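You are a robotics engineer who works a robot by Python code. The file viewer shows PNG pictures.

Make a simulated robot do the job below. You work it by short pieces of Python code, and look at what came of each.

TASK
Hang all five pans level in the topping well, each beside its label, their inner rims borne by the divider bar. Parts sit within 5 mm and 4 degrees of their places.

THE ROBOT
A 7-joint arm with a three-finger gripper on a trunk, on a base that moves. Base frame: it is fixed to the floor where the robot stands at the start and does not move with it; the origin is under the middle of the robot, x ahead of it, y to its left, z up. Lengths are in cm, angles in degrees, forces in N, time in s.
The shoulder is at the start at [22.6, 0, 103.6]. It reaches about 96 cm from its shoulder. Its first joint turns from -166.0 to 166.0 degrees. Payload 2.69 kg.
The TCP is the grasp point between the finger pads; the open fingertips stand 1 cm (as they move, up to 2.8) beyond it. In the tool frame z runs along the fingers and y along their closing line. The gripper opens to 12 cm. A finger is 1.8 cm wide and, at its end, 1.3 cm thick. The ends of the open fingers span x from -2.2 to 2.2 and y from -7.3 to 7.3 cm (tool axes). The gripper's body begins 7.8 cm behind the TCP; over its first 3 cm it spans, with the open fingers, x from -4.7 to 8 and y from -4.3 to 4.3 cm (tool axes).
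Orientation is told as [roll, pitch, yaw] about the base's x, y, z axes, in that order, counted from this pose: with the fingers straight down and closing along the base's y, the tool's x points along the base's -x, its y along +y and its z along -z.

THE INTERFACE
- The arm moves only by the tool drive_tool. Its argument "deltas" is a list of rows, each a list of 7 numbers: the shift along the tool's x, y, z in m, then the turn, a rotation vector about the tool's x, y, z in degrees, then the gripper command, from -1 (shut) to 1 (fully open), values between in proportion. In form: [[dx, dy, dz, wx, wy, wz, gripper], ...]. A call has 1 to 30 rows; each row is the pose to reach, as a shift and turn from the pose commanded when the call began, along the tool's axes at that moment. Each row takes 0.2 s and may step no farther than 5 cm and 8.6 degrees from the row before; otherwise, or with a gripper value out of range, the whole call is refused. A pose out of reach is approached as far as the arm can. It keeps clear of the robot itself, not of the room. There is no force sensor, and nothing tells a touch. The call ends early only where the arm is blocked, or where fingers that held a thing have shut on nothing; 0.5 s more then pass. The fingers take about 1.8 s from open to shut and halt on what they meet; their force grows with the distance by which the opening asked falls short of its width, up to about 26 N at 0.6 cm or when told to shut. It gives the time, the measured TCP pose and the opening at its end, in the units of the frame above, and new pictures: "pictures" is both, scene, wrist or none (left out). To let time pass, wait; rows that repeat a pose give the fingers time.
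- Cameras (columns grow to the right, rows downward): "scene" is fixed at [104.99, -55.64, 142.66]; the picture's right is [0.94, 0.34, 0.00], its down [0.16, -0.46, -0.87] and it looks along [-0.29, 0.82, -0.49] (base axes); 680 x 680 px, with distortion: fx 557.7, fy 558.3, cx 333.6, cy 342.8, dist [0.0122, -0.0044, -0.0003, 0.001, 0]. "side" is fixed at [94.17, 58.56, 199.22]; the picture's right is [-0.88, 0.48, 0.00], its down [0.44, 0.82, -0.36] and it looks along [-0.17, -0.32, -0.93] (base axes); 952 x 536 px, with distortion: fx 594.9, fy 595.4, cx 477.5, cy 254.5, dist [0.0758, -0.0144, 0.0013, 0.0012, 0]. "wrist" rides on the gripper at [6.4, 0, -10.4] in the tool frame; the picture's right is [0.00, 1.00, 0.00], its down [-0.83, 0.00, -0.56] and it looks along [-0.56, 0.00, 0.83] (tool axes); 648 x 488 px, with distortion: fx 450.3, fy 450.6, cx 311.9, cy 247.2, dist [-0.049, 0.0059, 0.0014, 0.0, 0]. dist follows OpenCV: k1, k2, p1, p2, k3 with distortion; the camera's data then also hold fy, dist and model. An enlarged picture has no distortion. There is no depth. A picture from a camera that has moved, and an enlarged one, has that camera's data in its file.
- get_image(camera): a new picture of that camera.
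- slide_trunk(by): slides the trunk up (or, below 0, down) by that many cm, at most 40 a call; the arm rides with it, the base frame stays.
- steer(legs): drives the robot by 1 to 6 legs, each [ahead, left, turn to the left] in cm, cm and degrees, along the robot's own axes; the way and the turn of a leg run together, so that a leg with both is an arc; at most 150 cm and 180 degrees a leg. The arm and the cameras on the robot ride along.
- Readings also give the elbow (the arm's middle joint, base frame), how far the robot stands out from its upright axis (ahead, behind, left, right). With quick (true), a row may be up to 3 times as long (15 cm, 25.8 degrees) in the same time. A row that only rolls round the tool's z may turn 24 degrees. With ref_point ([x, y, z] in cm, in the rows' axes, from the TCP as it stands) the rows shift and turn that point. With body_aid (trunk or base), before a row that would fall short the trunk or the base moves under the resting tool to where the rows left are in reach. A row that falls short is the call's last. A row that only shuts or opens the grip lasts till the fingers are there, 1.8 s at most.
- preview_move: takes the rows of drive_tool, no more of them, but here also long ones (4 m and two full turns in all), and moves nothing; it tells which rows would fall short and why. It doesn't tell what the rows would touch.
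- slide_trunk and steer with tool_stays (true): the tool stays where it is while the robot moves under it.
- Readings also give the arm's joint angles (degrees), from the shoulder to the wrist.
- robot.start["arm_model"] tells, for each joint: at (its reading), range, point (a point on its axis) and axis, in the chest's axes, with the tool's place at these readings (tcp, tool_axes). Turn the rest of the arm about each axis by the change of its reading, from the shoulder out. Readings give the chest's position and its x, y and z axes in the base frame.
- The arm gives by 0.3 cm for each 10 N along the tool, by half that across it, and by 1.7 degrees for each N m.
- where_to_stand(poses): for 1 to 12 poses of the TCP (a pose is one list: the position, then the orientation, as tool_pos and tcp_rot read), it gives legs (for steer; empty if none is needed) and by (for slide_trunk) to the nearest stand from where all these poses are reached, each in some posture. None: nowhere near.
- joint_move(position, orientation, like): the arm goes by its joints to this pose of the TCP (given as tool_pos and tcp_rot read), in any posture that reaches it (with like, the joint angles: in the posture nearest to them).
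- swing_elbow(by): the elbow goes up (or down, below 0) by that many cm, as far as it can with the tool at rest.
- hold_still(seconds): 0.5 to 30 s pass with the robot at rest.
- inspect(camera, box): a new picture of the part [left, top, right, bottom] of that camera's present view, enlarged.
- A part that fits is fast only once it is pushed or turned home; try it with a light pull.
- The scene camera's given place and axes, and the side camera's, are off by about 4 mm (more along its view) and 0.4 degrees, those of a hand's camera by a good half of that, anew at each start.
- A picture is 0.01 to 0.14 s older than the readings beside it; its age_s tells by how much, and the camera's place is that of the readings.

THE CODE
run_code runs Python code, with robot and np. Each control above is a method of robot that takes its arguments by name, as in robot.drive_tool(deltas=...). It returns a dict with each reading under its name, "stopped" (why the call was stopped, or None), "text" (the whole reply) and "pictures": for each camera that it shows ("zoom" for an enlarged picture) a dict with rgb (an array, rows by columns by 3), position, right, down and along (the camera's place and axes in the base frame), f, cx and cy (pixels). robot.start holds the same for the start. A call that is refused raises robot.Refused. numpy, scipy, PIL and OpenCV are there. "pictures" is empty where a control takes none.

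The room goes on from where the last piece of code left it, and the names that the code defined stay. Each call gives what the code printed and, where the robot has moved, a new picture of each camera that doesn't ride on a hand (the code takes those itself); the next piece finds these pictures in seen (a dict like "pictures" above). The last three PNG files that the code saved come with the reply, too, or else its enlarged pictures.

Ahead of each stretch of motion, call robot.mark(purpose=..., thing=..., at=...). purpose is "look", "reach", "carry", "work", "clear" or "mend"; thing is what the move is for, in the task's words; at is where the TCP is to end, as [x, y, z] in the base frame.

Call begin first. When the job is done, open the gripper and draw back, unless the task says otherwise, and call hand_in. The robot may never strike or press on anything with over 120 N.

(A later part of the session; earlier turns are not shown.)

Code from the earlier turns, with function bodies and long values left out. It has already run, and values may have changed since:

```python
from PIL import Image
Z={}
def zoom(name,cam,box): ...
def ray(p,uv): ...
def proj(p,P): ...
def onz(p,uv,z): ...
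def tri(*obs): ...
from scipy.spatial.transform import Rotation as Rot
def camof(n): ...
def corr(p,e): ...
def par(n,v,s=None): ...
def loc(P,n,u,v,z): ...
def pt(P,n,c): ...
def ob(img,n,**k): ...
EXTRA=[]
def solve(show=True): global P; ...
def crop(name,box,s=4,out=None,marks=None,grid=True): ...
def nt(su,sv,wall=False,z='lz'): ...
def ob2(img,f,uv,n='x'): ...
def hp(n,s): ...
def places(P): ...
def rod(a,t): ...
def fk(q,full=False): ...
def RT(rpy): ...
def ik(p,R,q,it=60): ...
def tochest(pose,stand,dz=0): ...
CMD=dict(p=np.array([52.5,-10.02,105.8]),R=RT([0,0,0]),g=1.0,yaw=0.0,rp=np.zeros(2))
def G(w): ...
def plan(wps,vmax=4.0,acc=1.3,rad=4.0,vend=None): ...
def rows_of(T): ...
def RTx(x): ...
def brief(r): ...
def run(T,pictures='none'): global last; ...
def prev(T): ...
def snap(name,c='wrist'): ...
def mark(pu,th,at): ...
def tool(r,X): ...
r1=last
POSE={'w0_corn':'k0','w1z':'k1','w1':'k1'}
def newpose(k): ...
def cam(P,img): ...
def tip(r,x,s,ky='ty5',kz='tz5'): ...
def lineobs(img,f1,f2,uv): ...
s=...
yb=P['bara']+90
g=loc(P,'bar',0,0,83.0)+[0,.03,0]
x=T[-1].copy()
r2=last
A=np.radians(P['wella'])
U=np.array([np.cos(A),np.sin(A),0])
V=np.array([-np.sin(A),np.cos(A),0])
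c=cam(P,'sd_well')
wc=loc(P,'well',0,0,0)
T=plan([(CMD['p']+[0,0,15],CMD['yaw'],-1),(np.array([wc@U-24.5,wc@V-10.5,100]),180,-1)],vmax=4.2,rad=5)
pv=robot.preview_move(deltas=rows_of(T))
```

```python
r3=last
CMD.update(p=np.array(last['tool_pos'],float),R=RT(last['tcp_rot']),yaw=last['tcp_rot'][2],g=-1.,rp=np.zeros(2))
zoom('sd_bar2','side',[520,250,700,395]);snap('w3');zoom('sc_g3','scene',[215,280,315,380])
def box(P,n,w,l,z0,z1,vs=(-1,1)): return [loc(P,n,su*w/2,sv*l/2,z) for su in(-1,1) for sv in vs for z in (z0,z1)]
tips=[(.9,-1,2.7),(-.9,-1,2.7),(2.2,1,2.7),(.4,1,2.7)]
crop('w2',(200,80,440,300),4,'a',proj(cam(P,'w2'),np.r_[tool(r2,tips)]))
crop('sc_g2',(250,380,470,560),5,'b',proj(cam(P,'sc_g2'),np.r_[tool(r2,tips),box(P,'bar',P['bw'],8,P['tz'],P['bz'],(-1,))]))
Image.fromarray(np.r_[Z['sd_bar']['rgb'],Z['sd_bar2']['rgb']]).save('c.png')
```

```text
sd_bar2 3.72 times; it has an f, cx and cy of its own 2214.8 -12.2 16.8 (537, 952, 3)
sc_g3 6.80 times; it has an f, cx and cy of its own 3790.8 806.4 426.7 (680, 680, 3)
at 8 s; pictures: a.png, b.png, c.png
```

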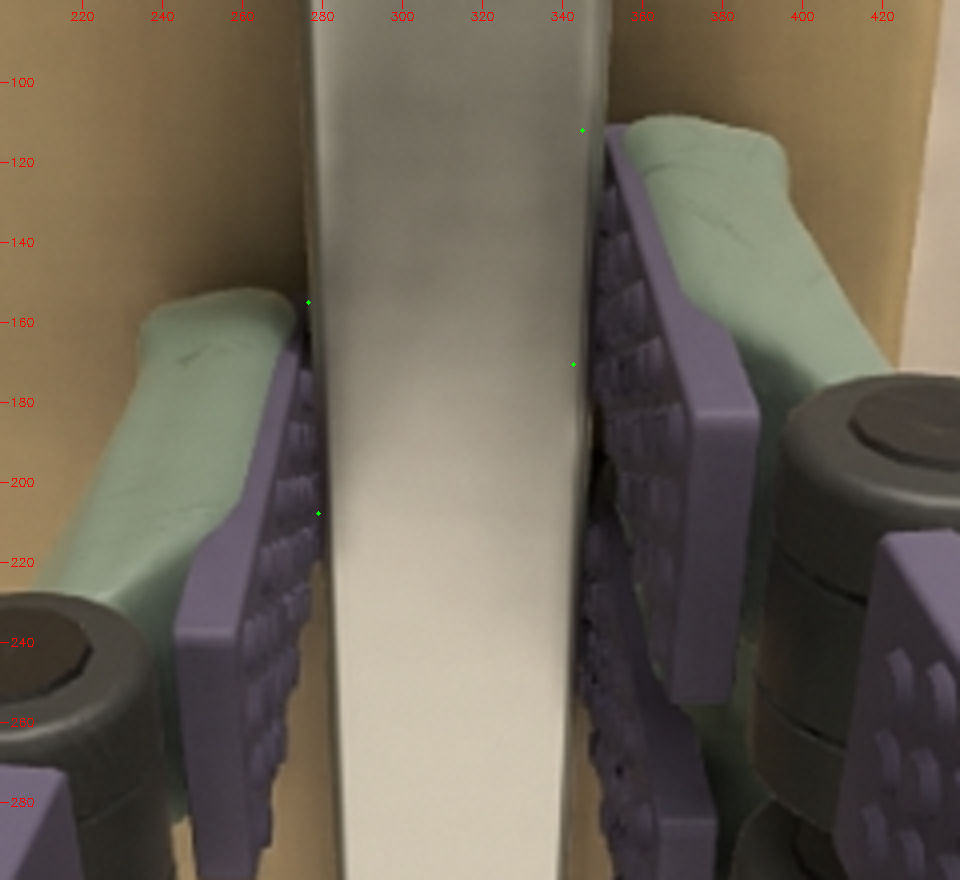

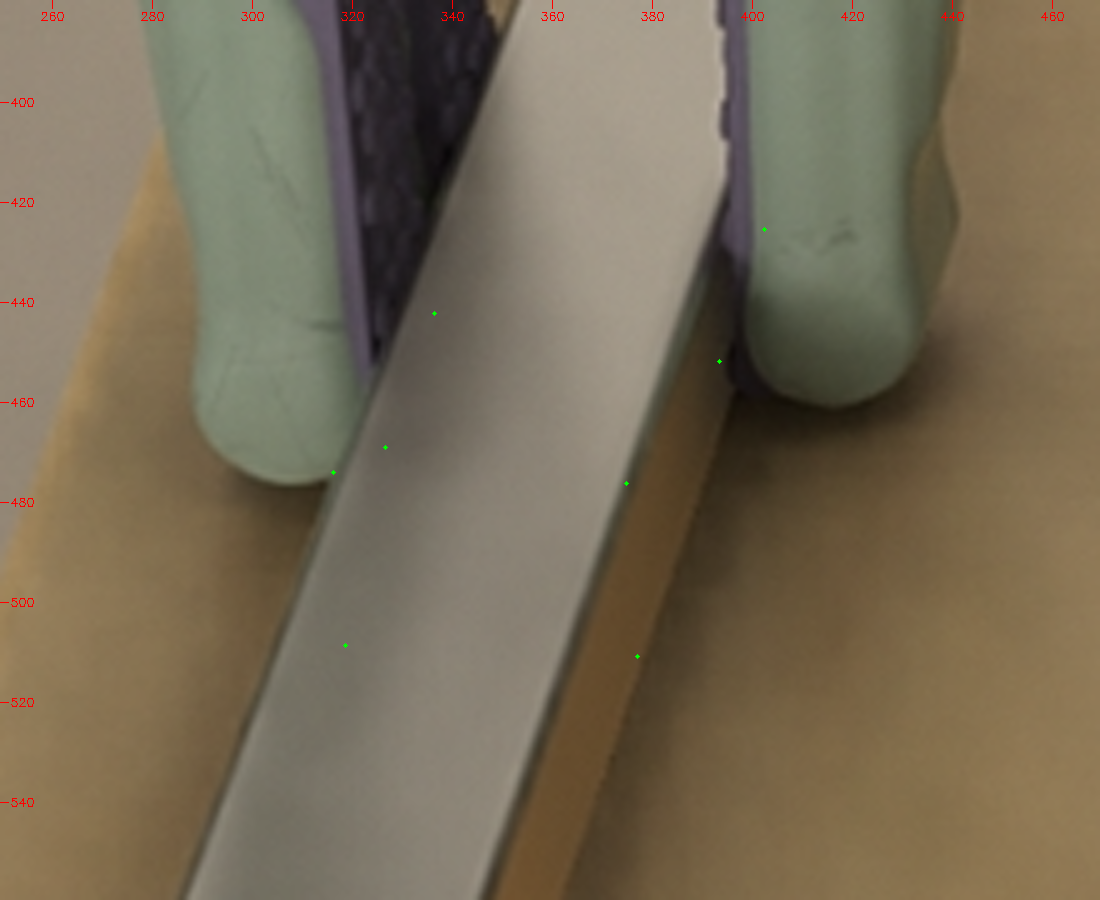

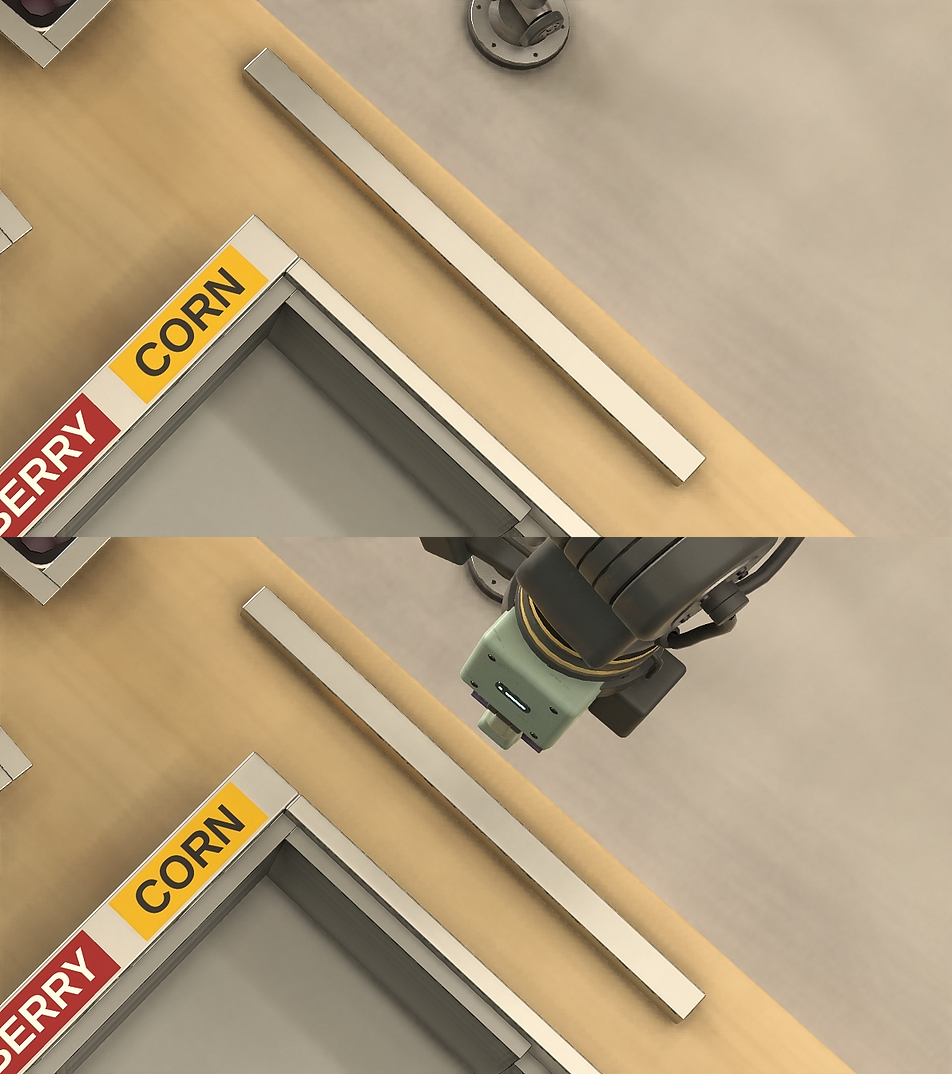

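```python
zoom('w3z','wrist',[0,170,420,488])
c=cam(P,'w3z')
m=proj(c,[pt(P,'bar','FL'),pt(P,'bar','FR'),pt(P,'well','FL'),nt(-1,-1)(P),nt(-1,1)(P),nt(-1,-1,True)(P),nt(-1,1,True)(P),loc(P,'well',-P['WW']/2,P['WL']/2,P['tz'])]);print(m)
crop('w3z',(0,0,648,488),2,'a',m)
crop('sd_bar2',(220,30,300,100),8,'b');crop('sd_bar2',(650,430,730,500),8,'c')
Image.fromarray(np.concatenate([np.array(Image.open('b.png')),np.array(Image.open('c.png'))],1)).save('b.png')
snap('w3')
import os;os.remove('c.png')
```

```text
w3z 1.49 times; it has an f, cx and cy of its own 668.9 482.4 118.0 (488, 648, 3)
[[496.99 219.66]
 [458.78 218.41]
 [309.77 553.45]
 [179.82 248.74]
 [193.2  290.5 ]
 [205.82 249.17]
 [217.95 290.89]
 [341.62 393.64]]
at 8 s; pictures: a.png, b.png, w3.png
```

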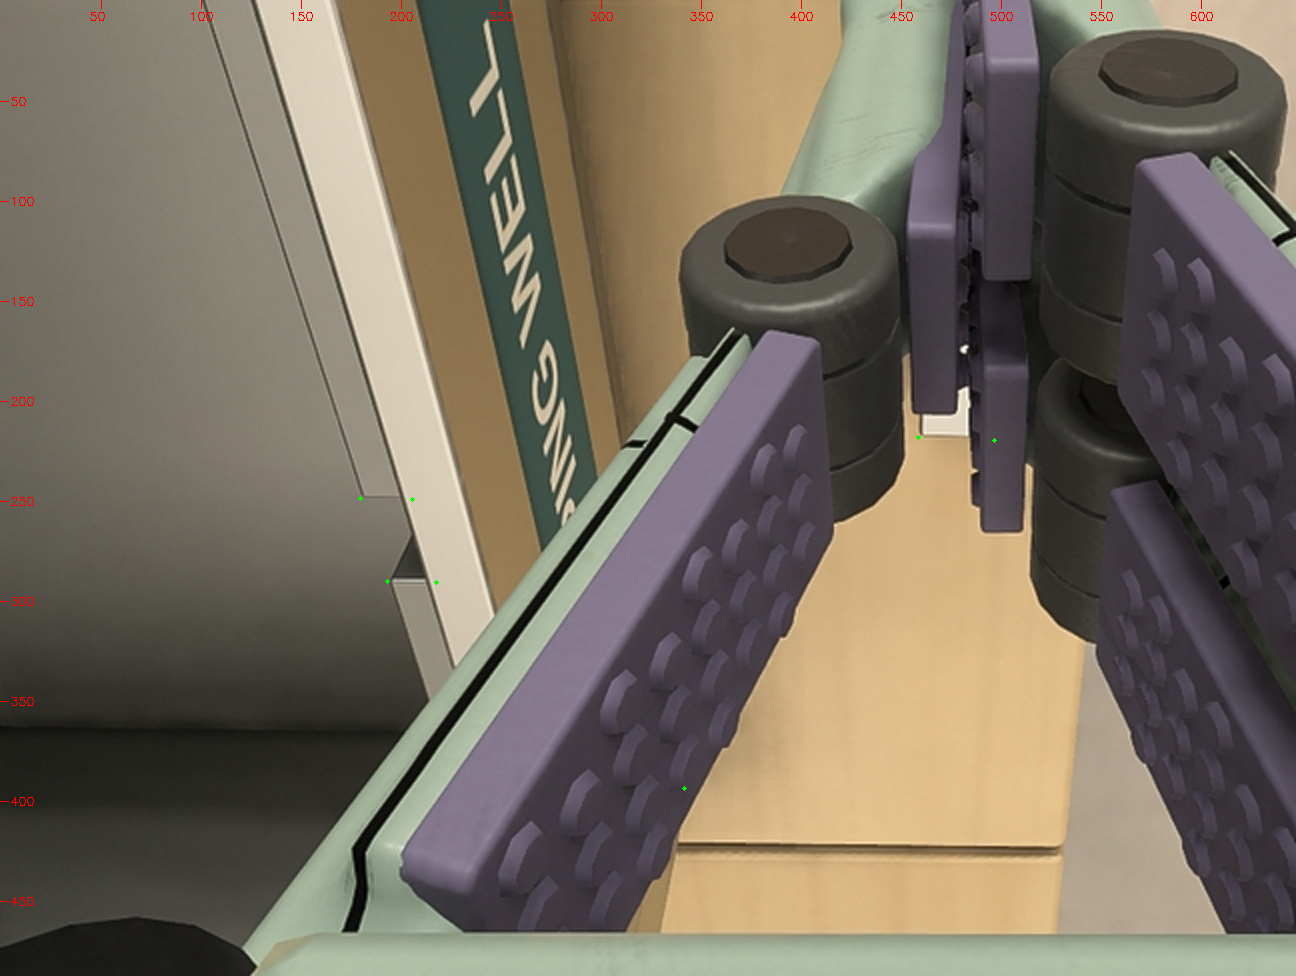

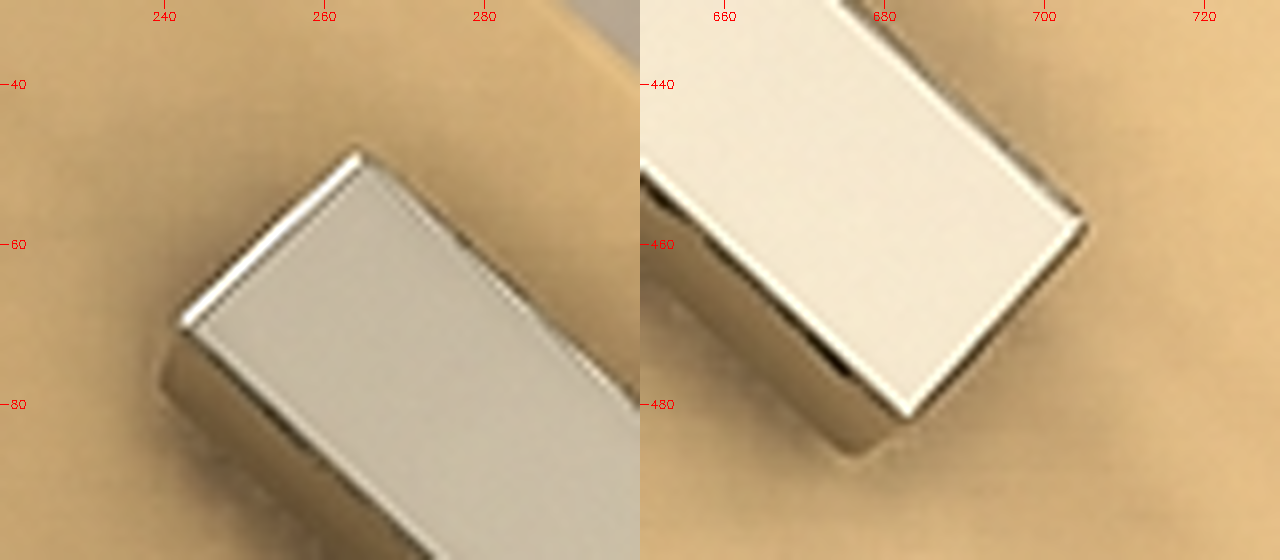

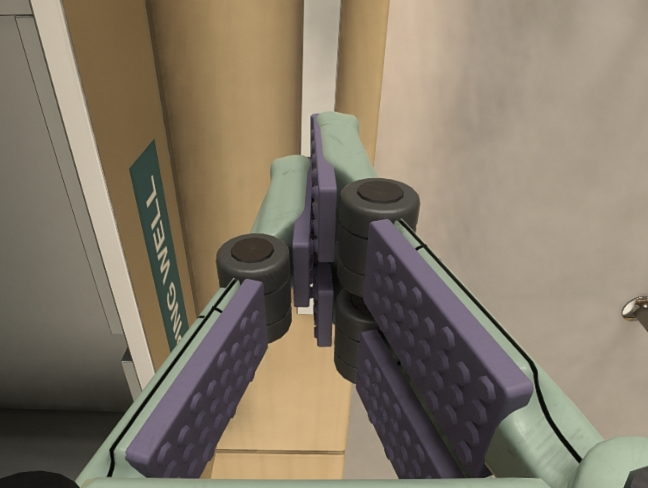

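```python
POSE['w3z']='k3';POSE['w3']='k3';newpose('k3')
ob2('w3z',nt(-1,-1),(181,247.7));ob2('w3z',nt(-1,1),(195,289))
solve(False)
c=cam(P,'sd_bar2')
old=np.array([onz(c,uv,P['bz']) for uv in [(267,47),(244,69),(683,482),(706,459)]])
B=np.array([onz(c,uv,P['bz']) for uv in [(264.5,48),(241.5,70),(683,482),(705.5,458)]])
d=B[2]+B[3]-B[0]-B[1];yb=np.degrees(np.arctan2(d[1],d[0]))
g=loc(P,'bar',0,0,0)+(B-old).mean(0);print(g,yb,P['tz'],P['bz'],P['wellx'],P['welly'],P['wella'],P['lz'])
g[2]=P['tz']+2.87
mark('mend','divider bar',g)
T=plan([(g+[0,0,6],yb,G(3.8)),(g,yb,G(3.8))],vmax=2.5,acc=.9,rad=3)
x=T[-1].copy();x[4]=-1
run(np.r_[T,[x]])
snap('w4a')
last=robot.hold_still(seconds=0.8);brief(last)
snap('w4');zoom('sc_g4','scene',[215,280,315,380])
r4=last
crop('sc_g4',(250,380,470,560),5,'b')
```

```text
[55.01 42.97  0.  ] 105.3835243939715 79.91907428856716 81.21882876059453 76.96126092489892 61.86165724135238 16.308339847078532 88.88097807932638
cmd [55.01 42.97 82.79] 105.38 10 rows
{'stopped': None, 'clock': 10.9, 'tool_pos': [55.04, 43.01, 82.9], 'tcp_rot': [0.1, 0.2, 105.5], 'width': 1.97, 'joint angles': [-100.5, 94.3, 89.9, 94.7, 85.7, 89.8, 80.4], 'elbow': [19.63, 35.92, 106.2], 'chest position': [12.57, 0.07, 103.63]}
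{'stopped': None, 'clock': 11.7, 'tool_pos': [55.04, 43.01, 82.9], 'tcp_rot': [0.1, 0.2, 105.5], 'width': 1.97, 'joint angles': [-100.5, 94.3, 89.9, 94.7, 85.7, 89.8, 80.4], 'elbow': [19.63, 35.92, 106.2], 'chest position': [12.57, 0.07, 103.63]}
sc_g4 6.80 times; it has an f, cx and cy of its own 3790.8 806.4 426.7 (680, 680, 3)
at 12 s; pictures: scene, side, w4.png, sc_g4.png, b.png
```

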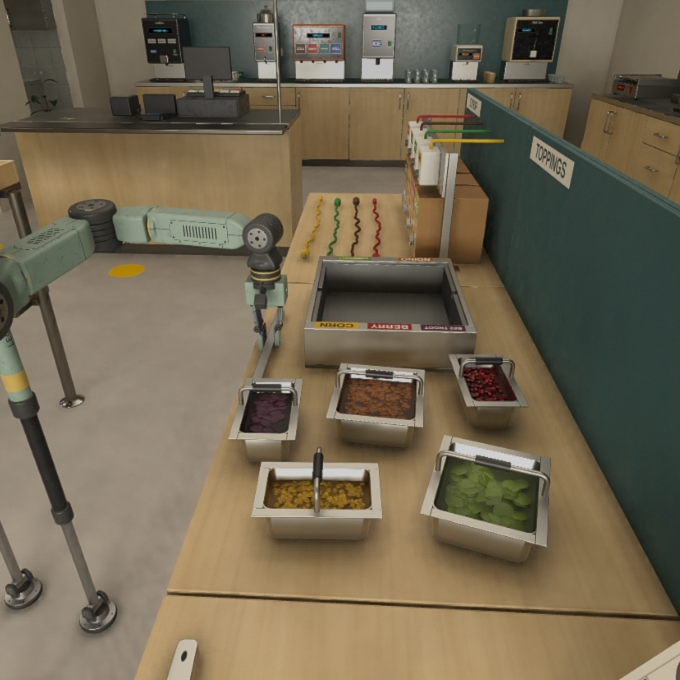

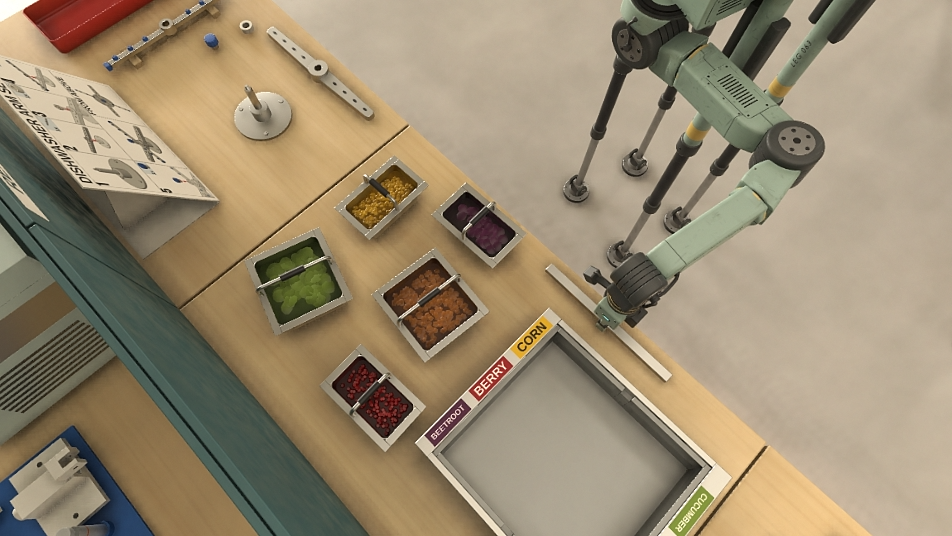

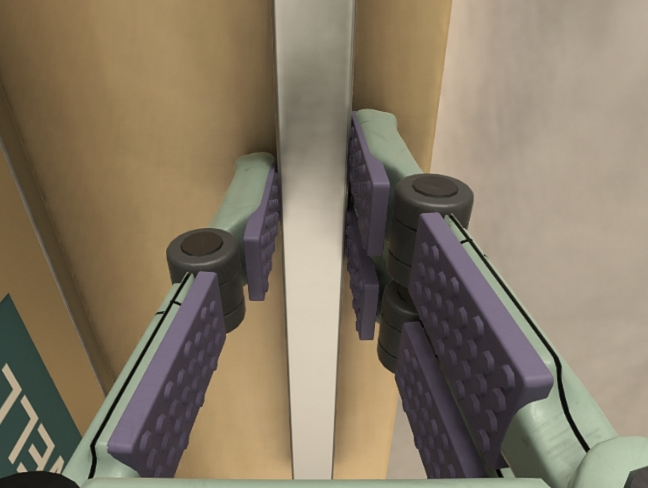

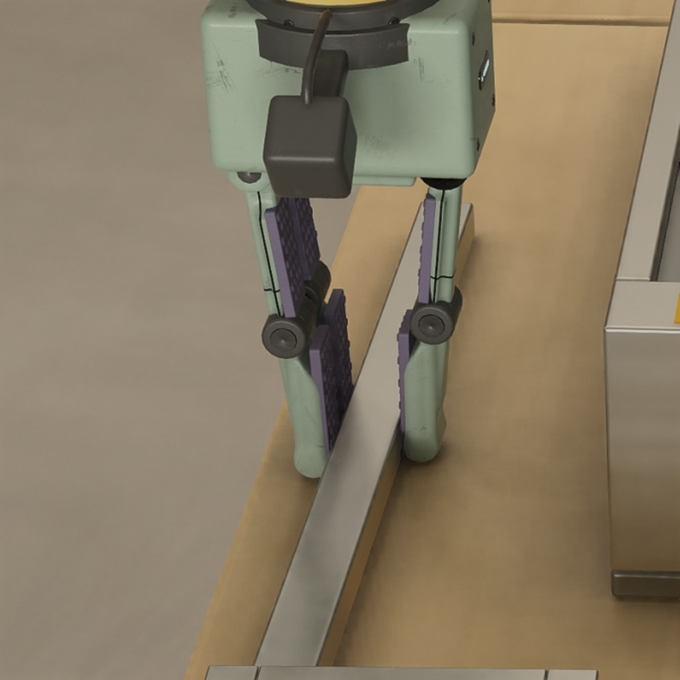

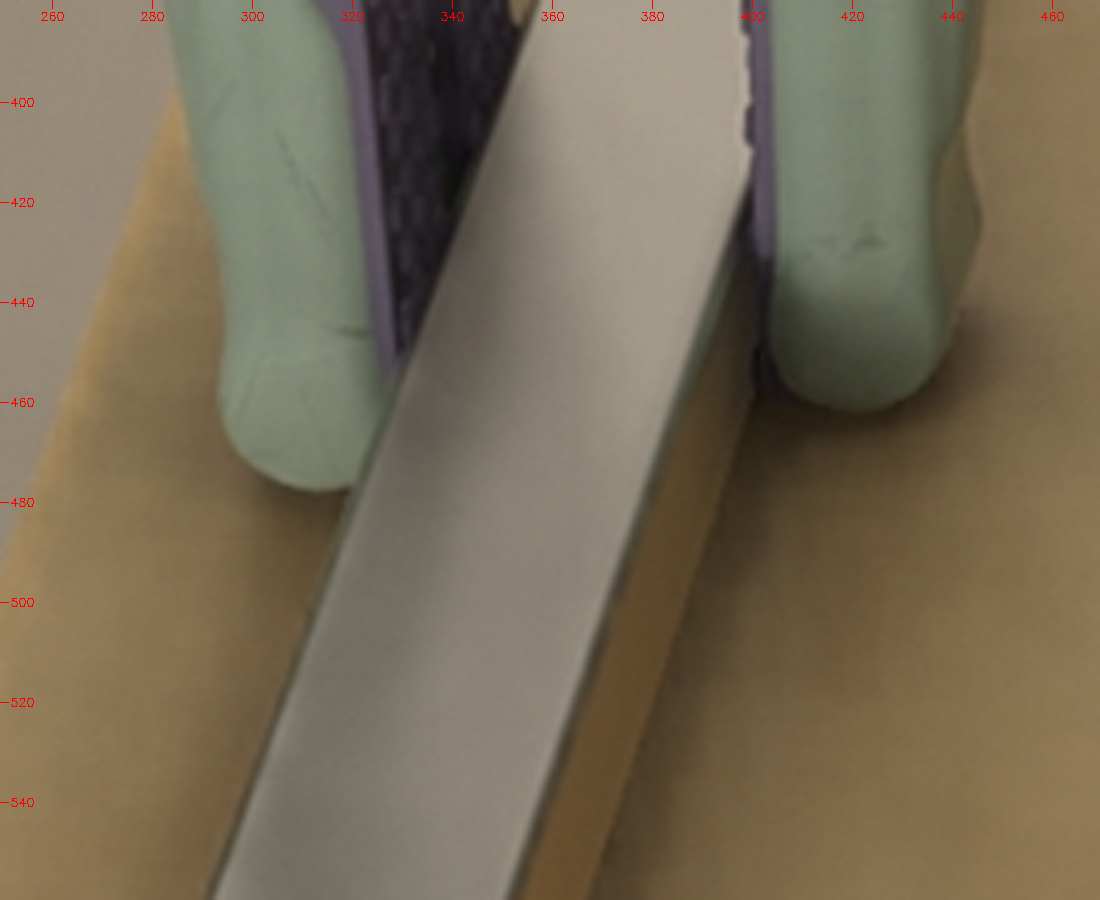

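```python
zoom('sd_bar4','side',[520,250,700,395])
mark('carry','divider bar',loc(P,'well',0,0,90.4))
T=plan([(CMD['p']+[0,0,.7],CMD['yaw'],-1)],vmax=.3,acc=.3);print(np.array(rows_of(T))*[100,100,100,1,1,1,1])
run(T)
snap('w5');zoom('sc_g5','scene',[215,280,315,380]);zoom('sd_bar5','side',[520,250,700,395])
Image.fromarray(np.concatenate([crop('sc_g4',(220,180,520,680),2),crop('sc_g5',(220,180,520,680),2)],1)).save('b.png')
snap('w5')
```

```text
sd_bar4 3.72 times; it has an f, cx and cy of its own 2214.8 -12.2 16.8 (537, 952, 3)
[[ 0.    0.   -0.11  0.    0.    0.   -1.  ]
 [ 0.    0.   -0.35  0.    0.    0.   -1.  ]
 [ 0.    0.   -0.59  0.    0.    0.   -1.  ]
 [ 0.    0.   -0.7   0.    0.    0.   -1.  ]]
cmd [55.01 42.97 83.49] 105.38 4 rows
{'stopped': None, 'clock': 13.0, 'tool_pos': [54.99, 43.12, 83.62], 'tcp_rot': [0.1, 0.2, 105.5], 'width': 1.97, 'joint angles': [-100.5, 94.8, 89.4, 94.6, 85.1, 90.3, 80.4], 'elbow': [19.47, 36.05, 106.74], 'chest position': [12.58, 0.08, 103.63]}
sc_g5 6.80 times; it has an f, cx and cy of its own 3790.8 806.4 426.7 (680, 680, 3)
sd_bar5 3.72 times; it has an f, cx and cy of its own 2214.8 -12.2 16.8 (537, 952, 3)
at 13 s; pictures: scene, side, sd_bar5.png, b.png, w5.png
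```

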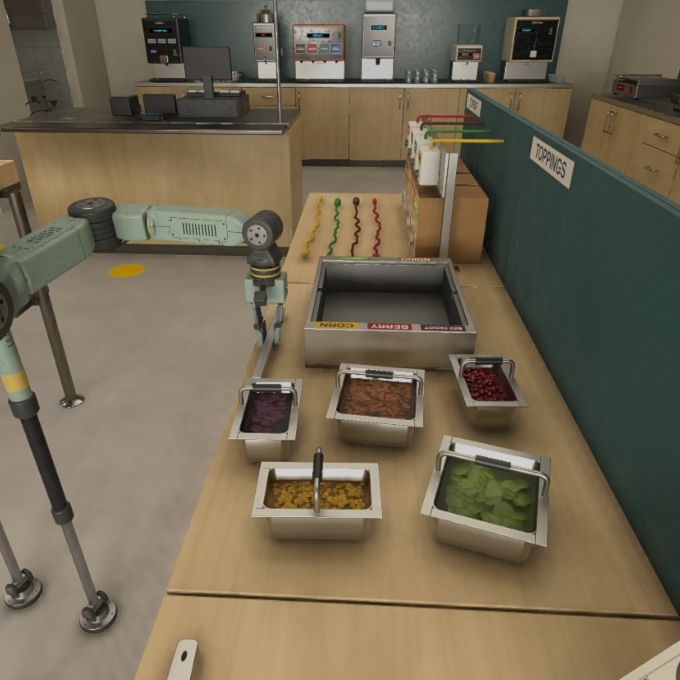

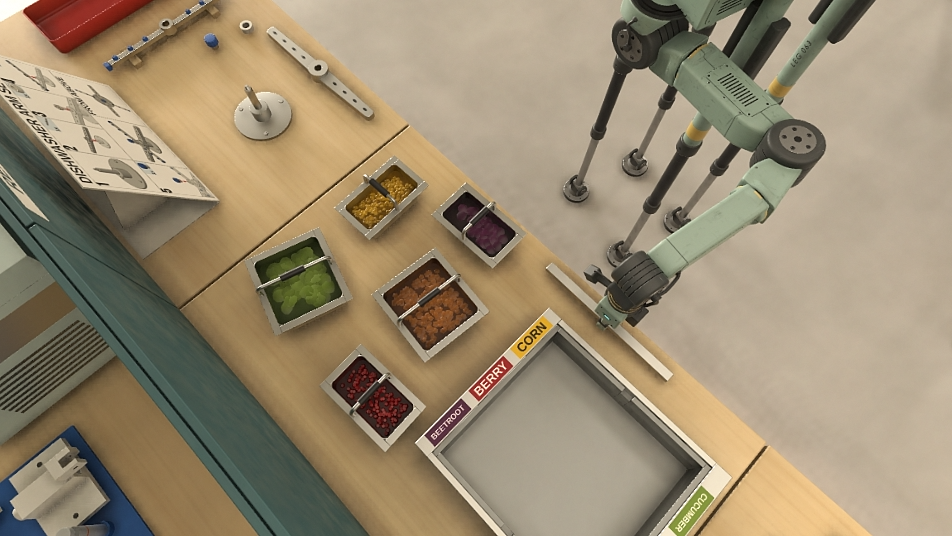

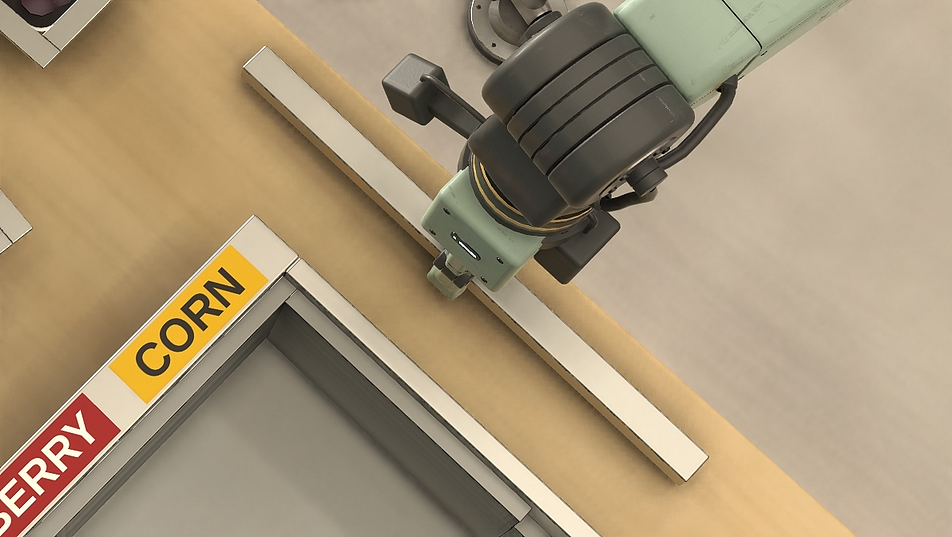

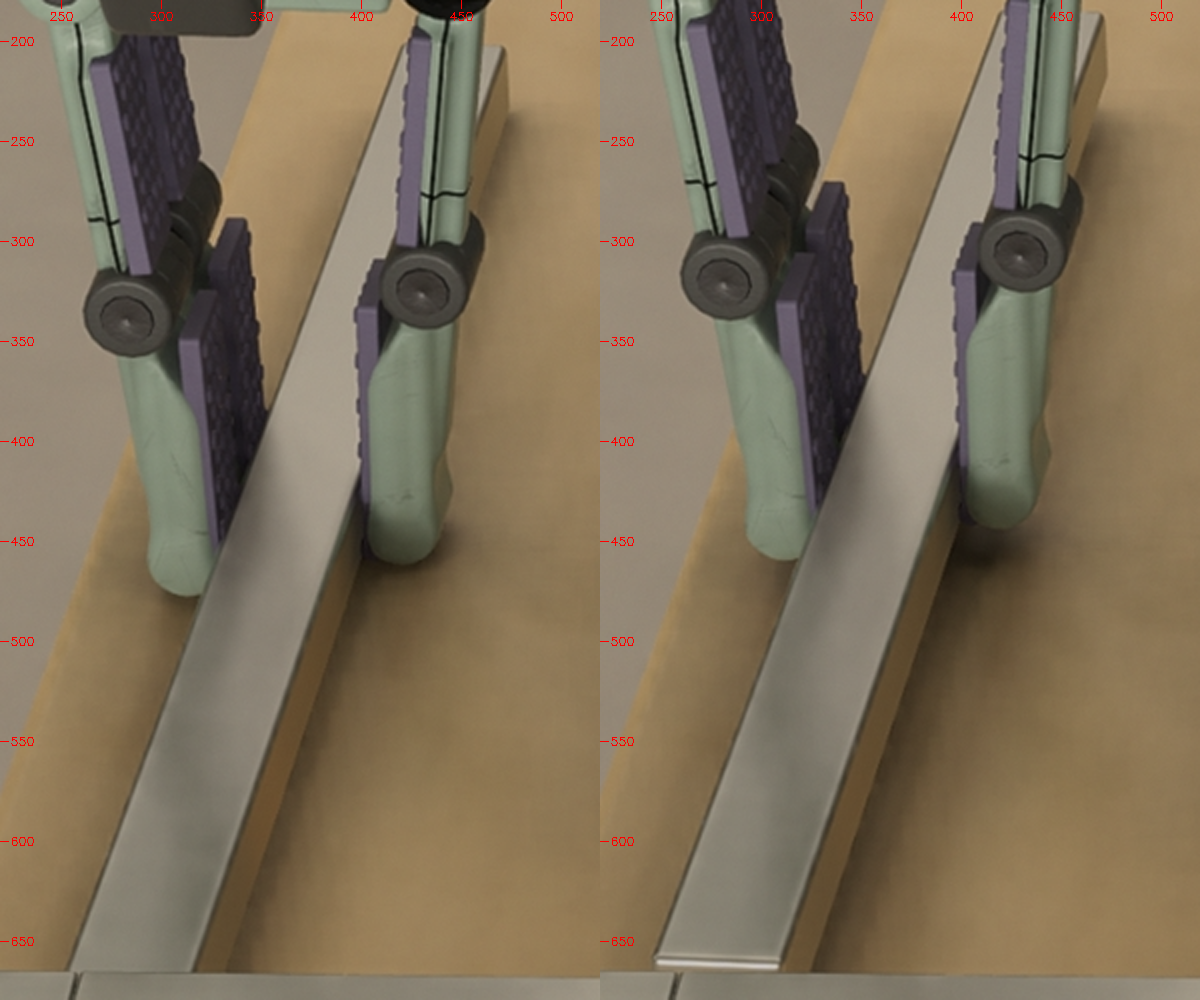

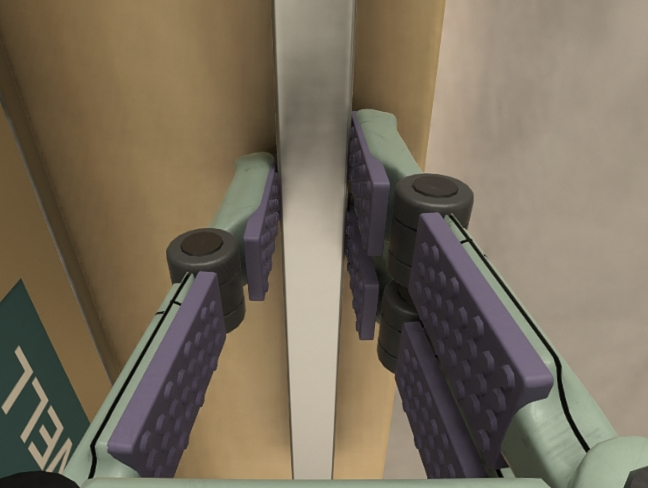

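```python
def baredges(name):
    im=Z[name]['rgb'].astype(float);out=[]
    for row in (10,60,400,460):
        s=im[row-4:row+5,250:380].mean(0);f=(s[:,0]-s[:,2])/s.sum(1)
        th=(f[55:70].mean()+f[:10].mean())/2
        i=62
        while f[i]<th:i-=1
        j=62
        while f[j]<th:j+=1
        a=i+(f[i]-th)/(f[i]-f[i+1]);b=j-(f[j]-th)/(f[j]-f[j-1]);out.append((round(250+(a+b)/2,2),round(b-a,2)))
    return np.array(out).ravel()
T=plan([(CMD['p']+[0,0,3.5],CMD['yaw'],-1)],vmax=1.0,acc=.4)
run(T)
snap('w6');zoom('sc_g6','scene',[215,280,315,380])
for n in('w2','w4a','w4','w5','w6'):print(n,baredges(n))
```

```text
cmd [55.01 42.97 86.99] 105.38 6 rows
{'stopped': None, 'clock': 14.6, 'tool_pos': [55.05, 43.09, 87.13], 'tcp_rot': [0.0, 0.2, 105.5], 'width': 1.97, 'joint angles': [-100.3, 97.4, 86.7, 93.7, 82.3, 92.8, 80.8], 'elbow': [19.6, 35.99, 108.23], 'chest position': [12.58, 0.08, 103.63]}
sc_g6 6.80 times; it has an f, cx and cy of its own 3790.8 806.4 426.7 (680, 680, 3)
w2 [314.15  80.99 314.    77.15 312.15  45.32 312.14  39.75]
w4a [314.05  81.36 314.04  78.1  312.28  45.82 312.22  40.06]
w4 [314.09  81.51 313.93  77.95 312.3   45.82 312.25  40.16]
w5 [314.11  81.79 314.06  78.53 312.3   45.83 312.17  40.02]
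w6 [313.77  82.22 313.54  78.09 312.29  45.79 312.1   40.04]
at 15 s; pictures: scene, side, w6.png, sc_g6.png
```

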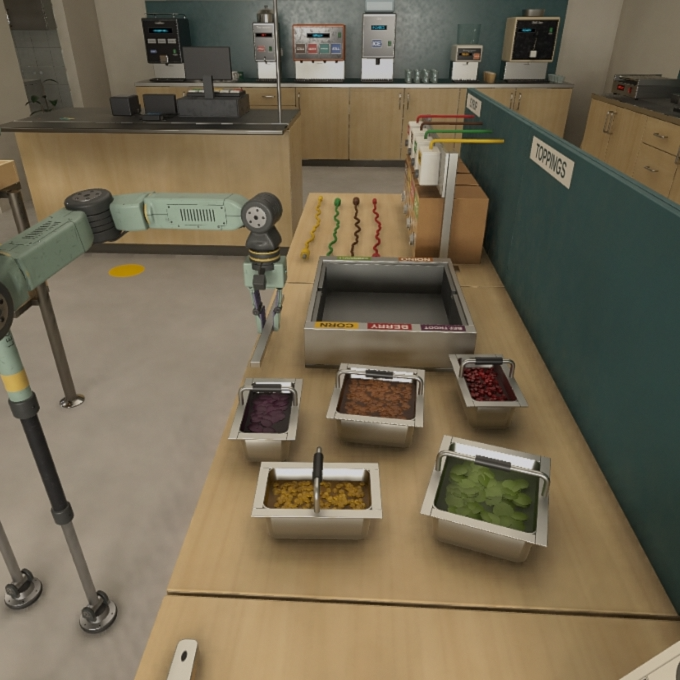

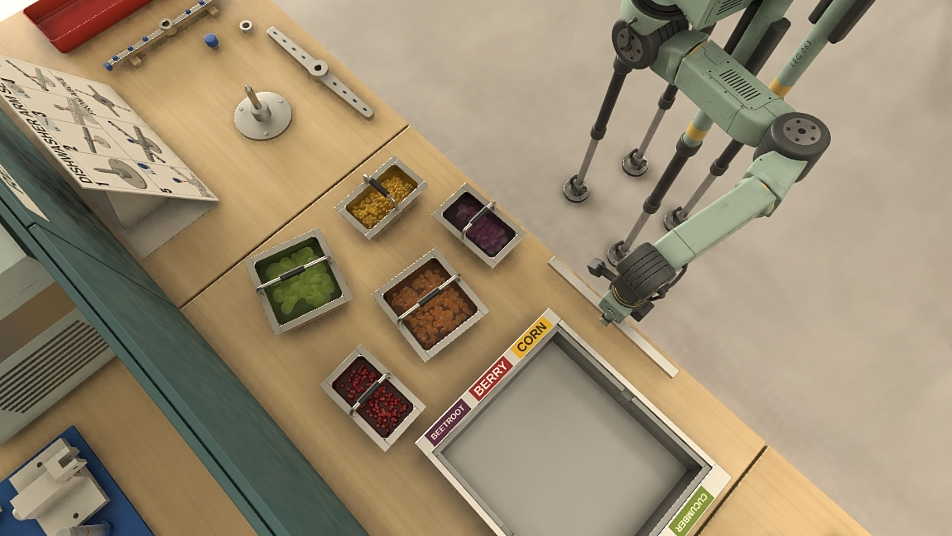

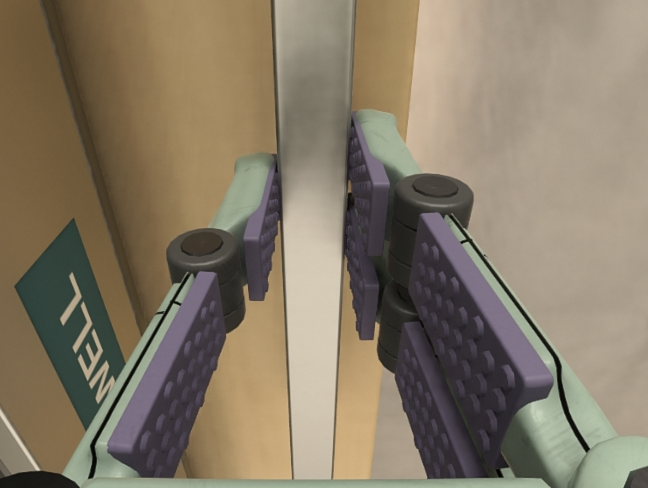

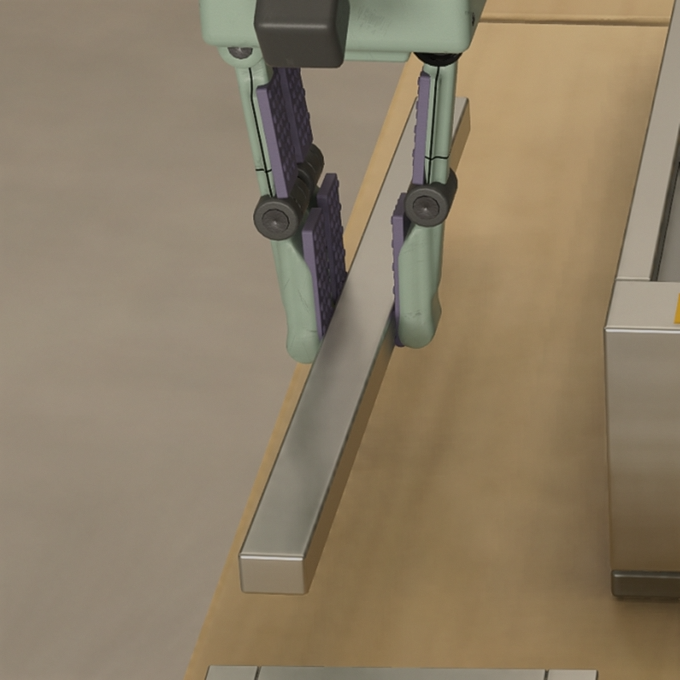

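```python
A=np.radians(P['wella']);U=np.array([np.cos(A),np.sin(A),0]);V=np.array([-np.sin(A),np.cos(A),0]);Zv=np.array([0,0,1.])
def uvz(u,v,z): return u*U+v*V+z*Zv
T=plan([(np.r_[CMD['p'][:2],98],CMD['yaw'],-1),(uvz(79,30,98),170,-1)],vmax=2.6,acc=.45,rad=4)
pv=robot.preview_move(deltas=rows_of(T));print(len(T),pv['text'])
assert 'every row' in pv['text']
run(T)
assert last['width']>1.8
s=24*U+10.5*V;th=A
leg=Rot.from_euler('z',-th/2).apply(s)*(th/2)/np.sin(th/2);print(s,leg)
last=robot.steer(legs=[[float(leg[0]),float(leg[1]),float(P['wella'])]],tool_stays=True);print(last['text'])
snap('w7')
```

```text
23 every row is in reach
cmd [67.4  50.98 98.  ] 170.0 23 rows
{'stopped': None, 'clock': 19.5, 'tool_pos': [67.31, 51.01, 97.99], 'tcp_rot': [0.0, -0.1, 169.8], 'width': 1.97, 'joint angles': [-68.9, 106.3, 91.5, 38.8, 78.5, 101.7, 39.2], 'elbow': [38.71, 30.99, 113.32], 'chest position': [12.57, 0.08, 103.63]}
[20.09 16.82  0.  ] [22.34 13.84  0.  ]
clock: 25.2
tool_pos: [66.95, 51.26, 98.2]
tcp_rot: [0.1, -0.1, 170.4]
width: 1.97
joint angles: [-97.2, 111.5, 72.1, 120.4, 62.6, 93.6, -1.3]
elbow: [31.5, 54.89, 118.16]
trunk travel left (down, up): [-61.3, 0.0]
robot x, y, heading: [19.56, 16.68, 16.6]
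stands out: [63.4, 30.6, 40.9, 30.6]
chest position: [31.92, 20.44, 103.62]
chest axes: [[0.959, 0.2835, -0.0004], [-0.2835, 0.959, -0.0004], [0.0002, 0.0005, 1.0]]
at 25 s; pictures: scene, side, w7.png
```

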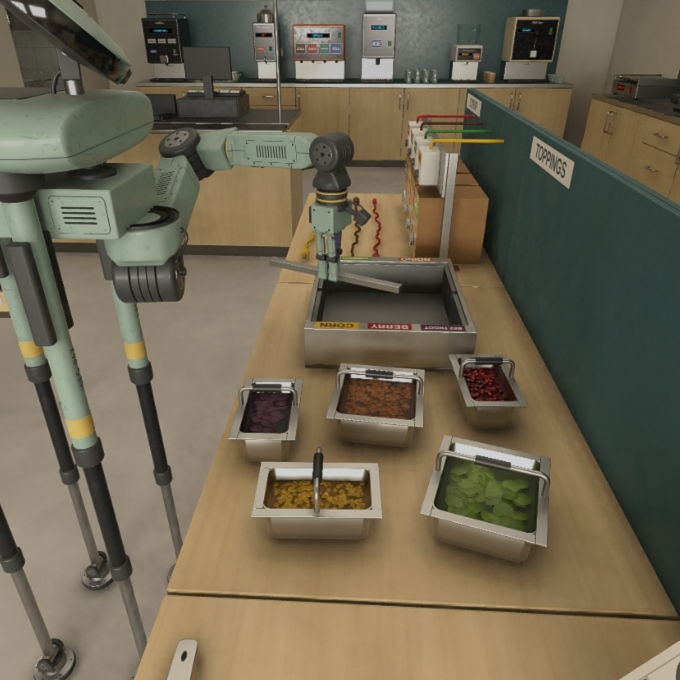

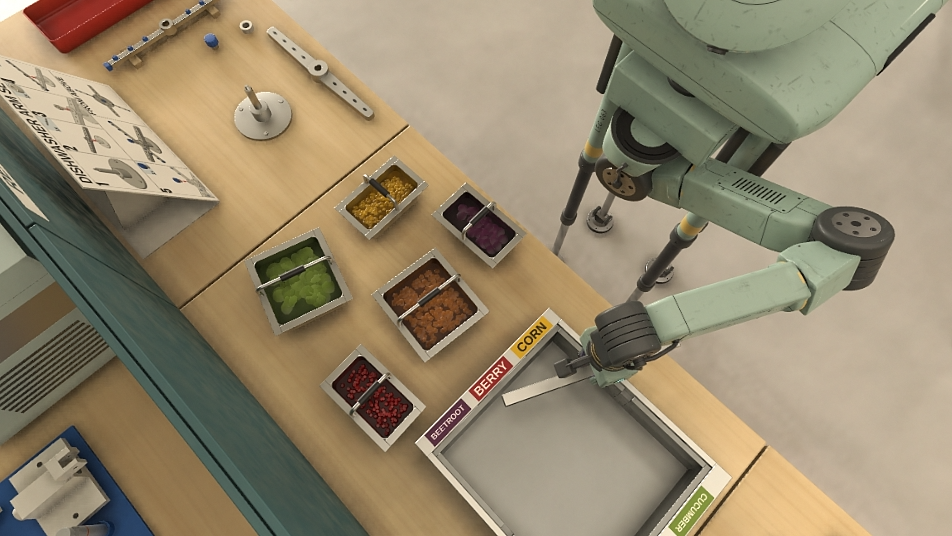

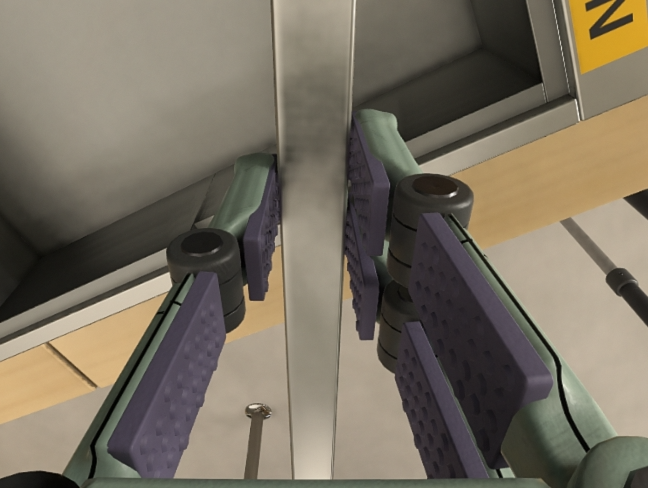

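```python
print(proj(cam(P,'w7'),[loc(P,'well',-P['WW']/2,-P['IL']/2,P['wz']),pt(P,'well','iNL')]))
CMD.update(p=np.array(last['tool_pos'],float),R=RT([0,0,last['tcp_rot'][2]]),yaw=last['tcp_rot'][2],g=-1.,rp=np.zeros(2))
YW=P['wella']+180
T=plan([(loc(P,'well',0,0,96),YW,-1),(loc(P,'well',0,0,93.3),YW,-1)],vmax=2.2,acc=.45,rad=3)
run(T)
snap('w8');zoom('sc_b8','scene',[300,220,480,360]);zoom('sd_b8','side',[440,360,680,536])
```

```text
[[577.53 119.41]
 [573.36  94.65]]
cmd [76.96 61.86 93.3 ] 196.31 13 rows
{'stopped': None, 'clock': 28.1, 'tool_pos': [76.92, 61.86, 93.22], 'tcp_rot': [-0.2, 0.1, -163.8], 'width': 1.97, 'joint angles': [-79.9, 107.3, 86.5, 94.5, 72.7, 92.0, -15.2], 'elbow': [41.03, 57.52, 114.5], 'chest position': [31.69, 20.27, 103.57]}
sc_b8 3.78 times; it has an f, cx and cy of its own 2109.7 127.0 539.2 (680, 680, 3)
sd_b8 3.12 times; it has an f, cx and cy of its own 1853.4 222.6 -324.4 (537, 952, 3)
at 28 s; pictures: scene, side, w8.png, sc_b8.png, sd_b8.png
```

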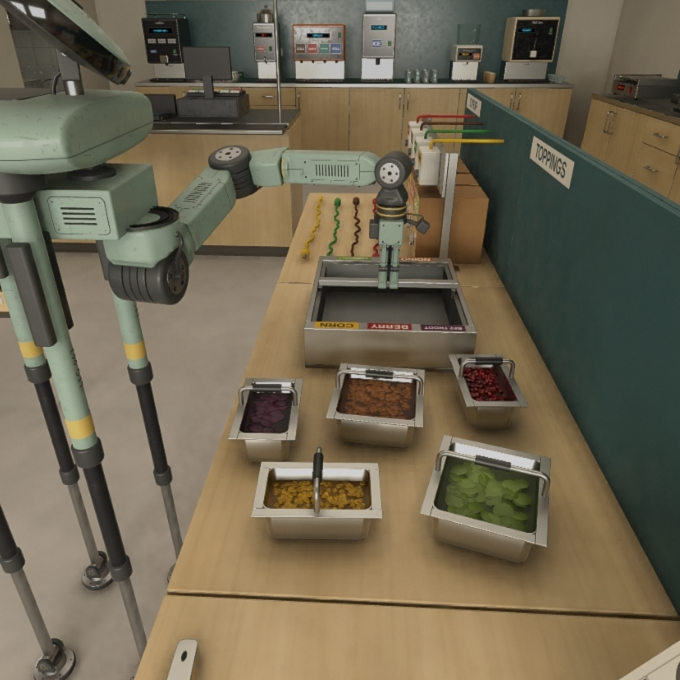

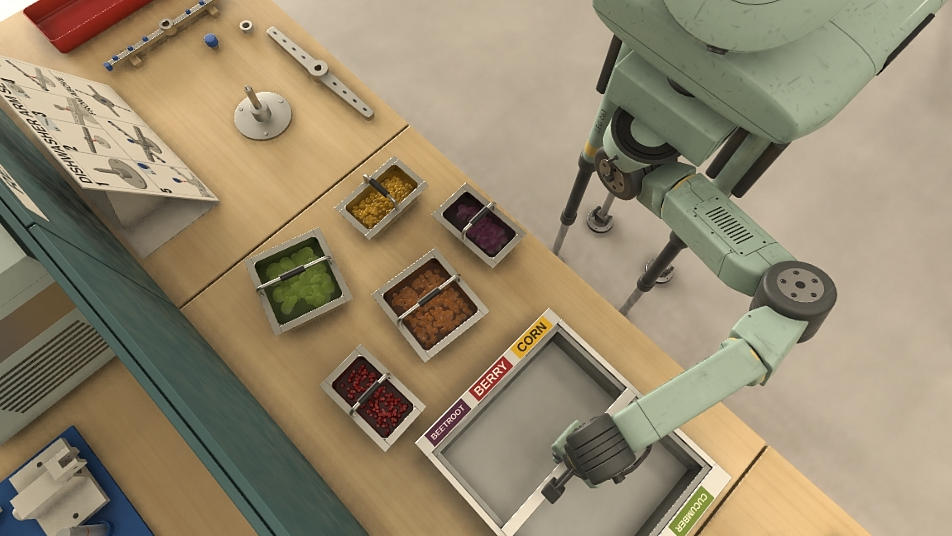

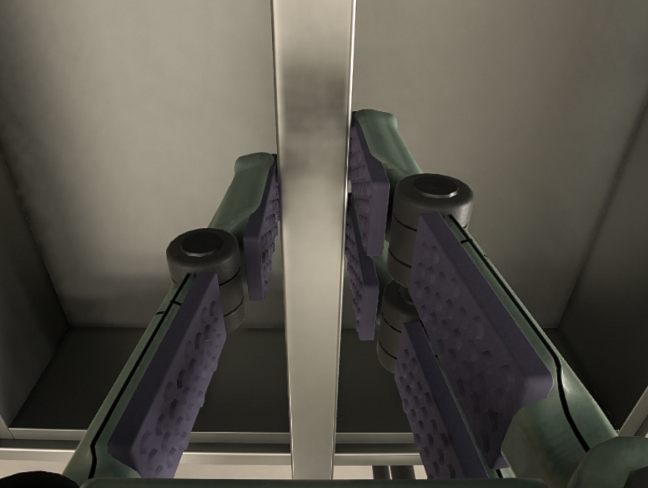

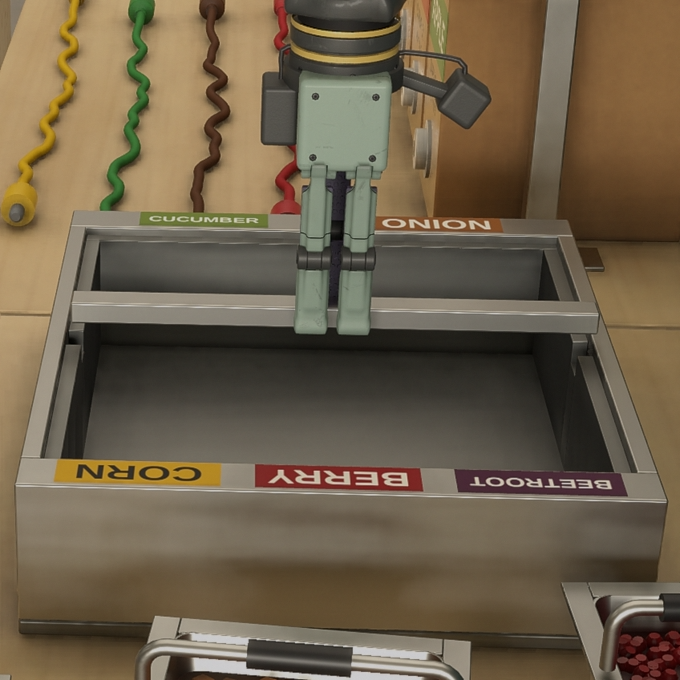

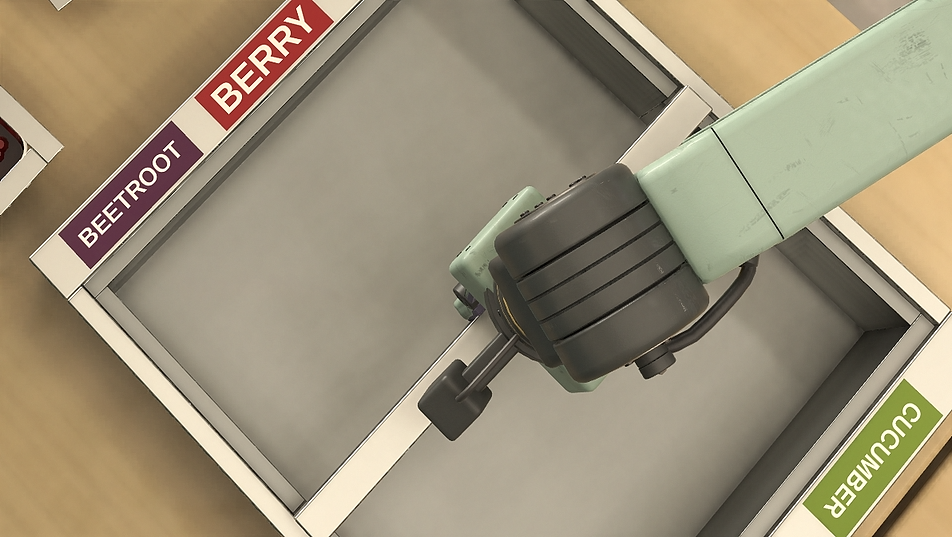

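```python
def zoomat(name,c,X,half=None):
    base=Z['sc_full'] if c=='scene' else Z['sd_full']
    u,v=proj(corr(base,np.array([P[c+str(i)] for i in range(6)])),X)[0]
    H,Wd=base['rgb'].shape[:2]
    hx,hy=(Wd/12,H/12) if half is None else (Wd/half/2,H/half/2)
    u=np.clip(u,hx,Wd-hx);v=np.clip(v,hy,H-hy)
    p=robot.inspect(camera=c,box=[int(u-hx),int(v-hy),int(u+hx),int(v+hy)])['pictures']['zoom'];Z[name]=p;return p
Z['sc_full']=robot.start['pictures']['scene'];Z['sd_full']=robot.start['pictures']['side']
def patch(name,X,marks,r=60,s=5):
    c=cam(P,name);u,v=proj(c,X)[0];H,Wd=Z[name]['rgb'].shape[:2]
    u=int(np.clip(u,r,Wd-r));v=int(np.clip(v,r,H-r))
    m=proj(c,marks);print(name,m.round(1).tolist())
    return crop(name,(u-r,v-r,u+r,v+r),s,None,m)
def barview(tag,zt):
    ims=[]
    for c,k in(('scene','sc'),('side','sd')):
        row=[]
        for su in(-1,1):
            X=loc(P,'well',su*P['bl']/2,0,zt-.7);n=f'{k}_{tag}{su}';zoomat(n,c,X)
            row.append(patch(n,X,[loc(P,'well',su*P['bl']/2,sv*P['bw']/2,z) for sv,z in((-1,zt),(1,zt),(-1,zt-1.35))]))
        ims.append(np.concatenate(row,1))
    Image.fromarray(np.concatenate(ims,0)).save('a.png')
barview('e8',93.22-1.68)
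```

```text
sc_e8-1 [[341.1, 334.1], [344.9, 314.9], [341.6, 366.2]]
sc_e81 [[349.4, 336.7], [342.5, 317.2], [345.6, 368.9]]
sd_e8-1 [[462.2, 245.0], [512.3, 291.6], [451.5, 252.3]]
sd_e81 [[452.9, 492.8], [503.8, 548.0], [450.8, 490.1]]
at 28 s; pictures: a.png
```

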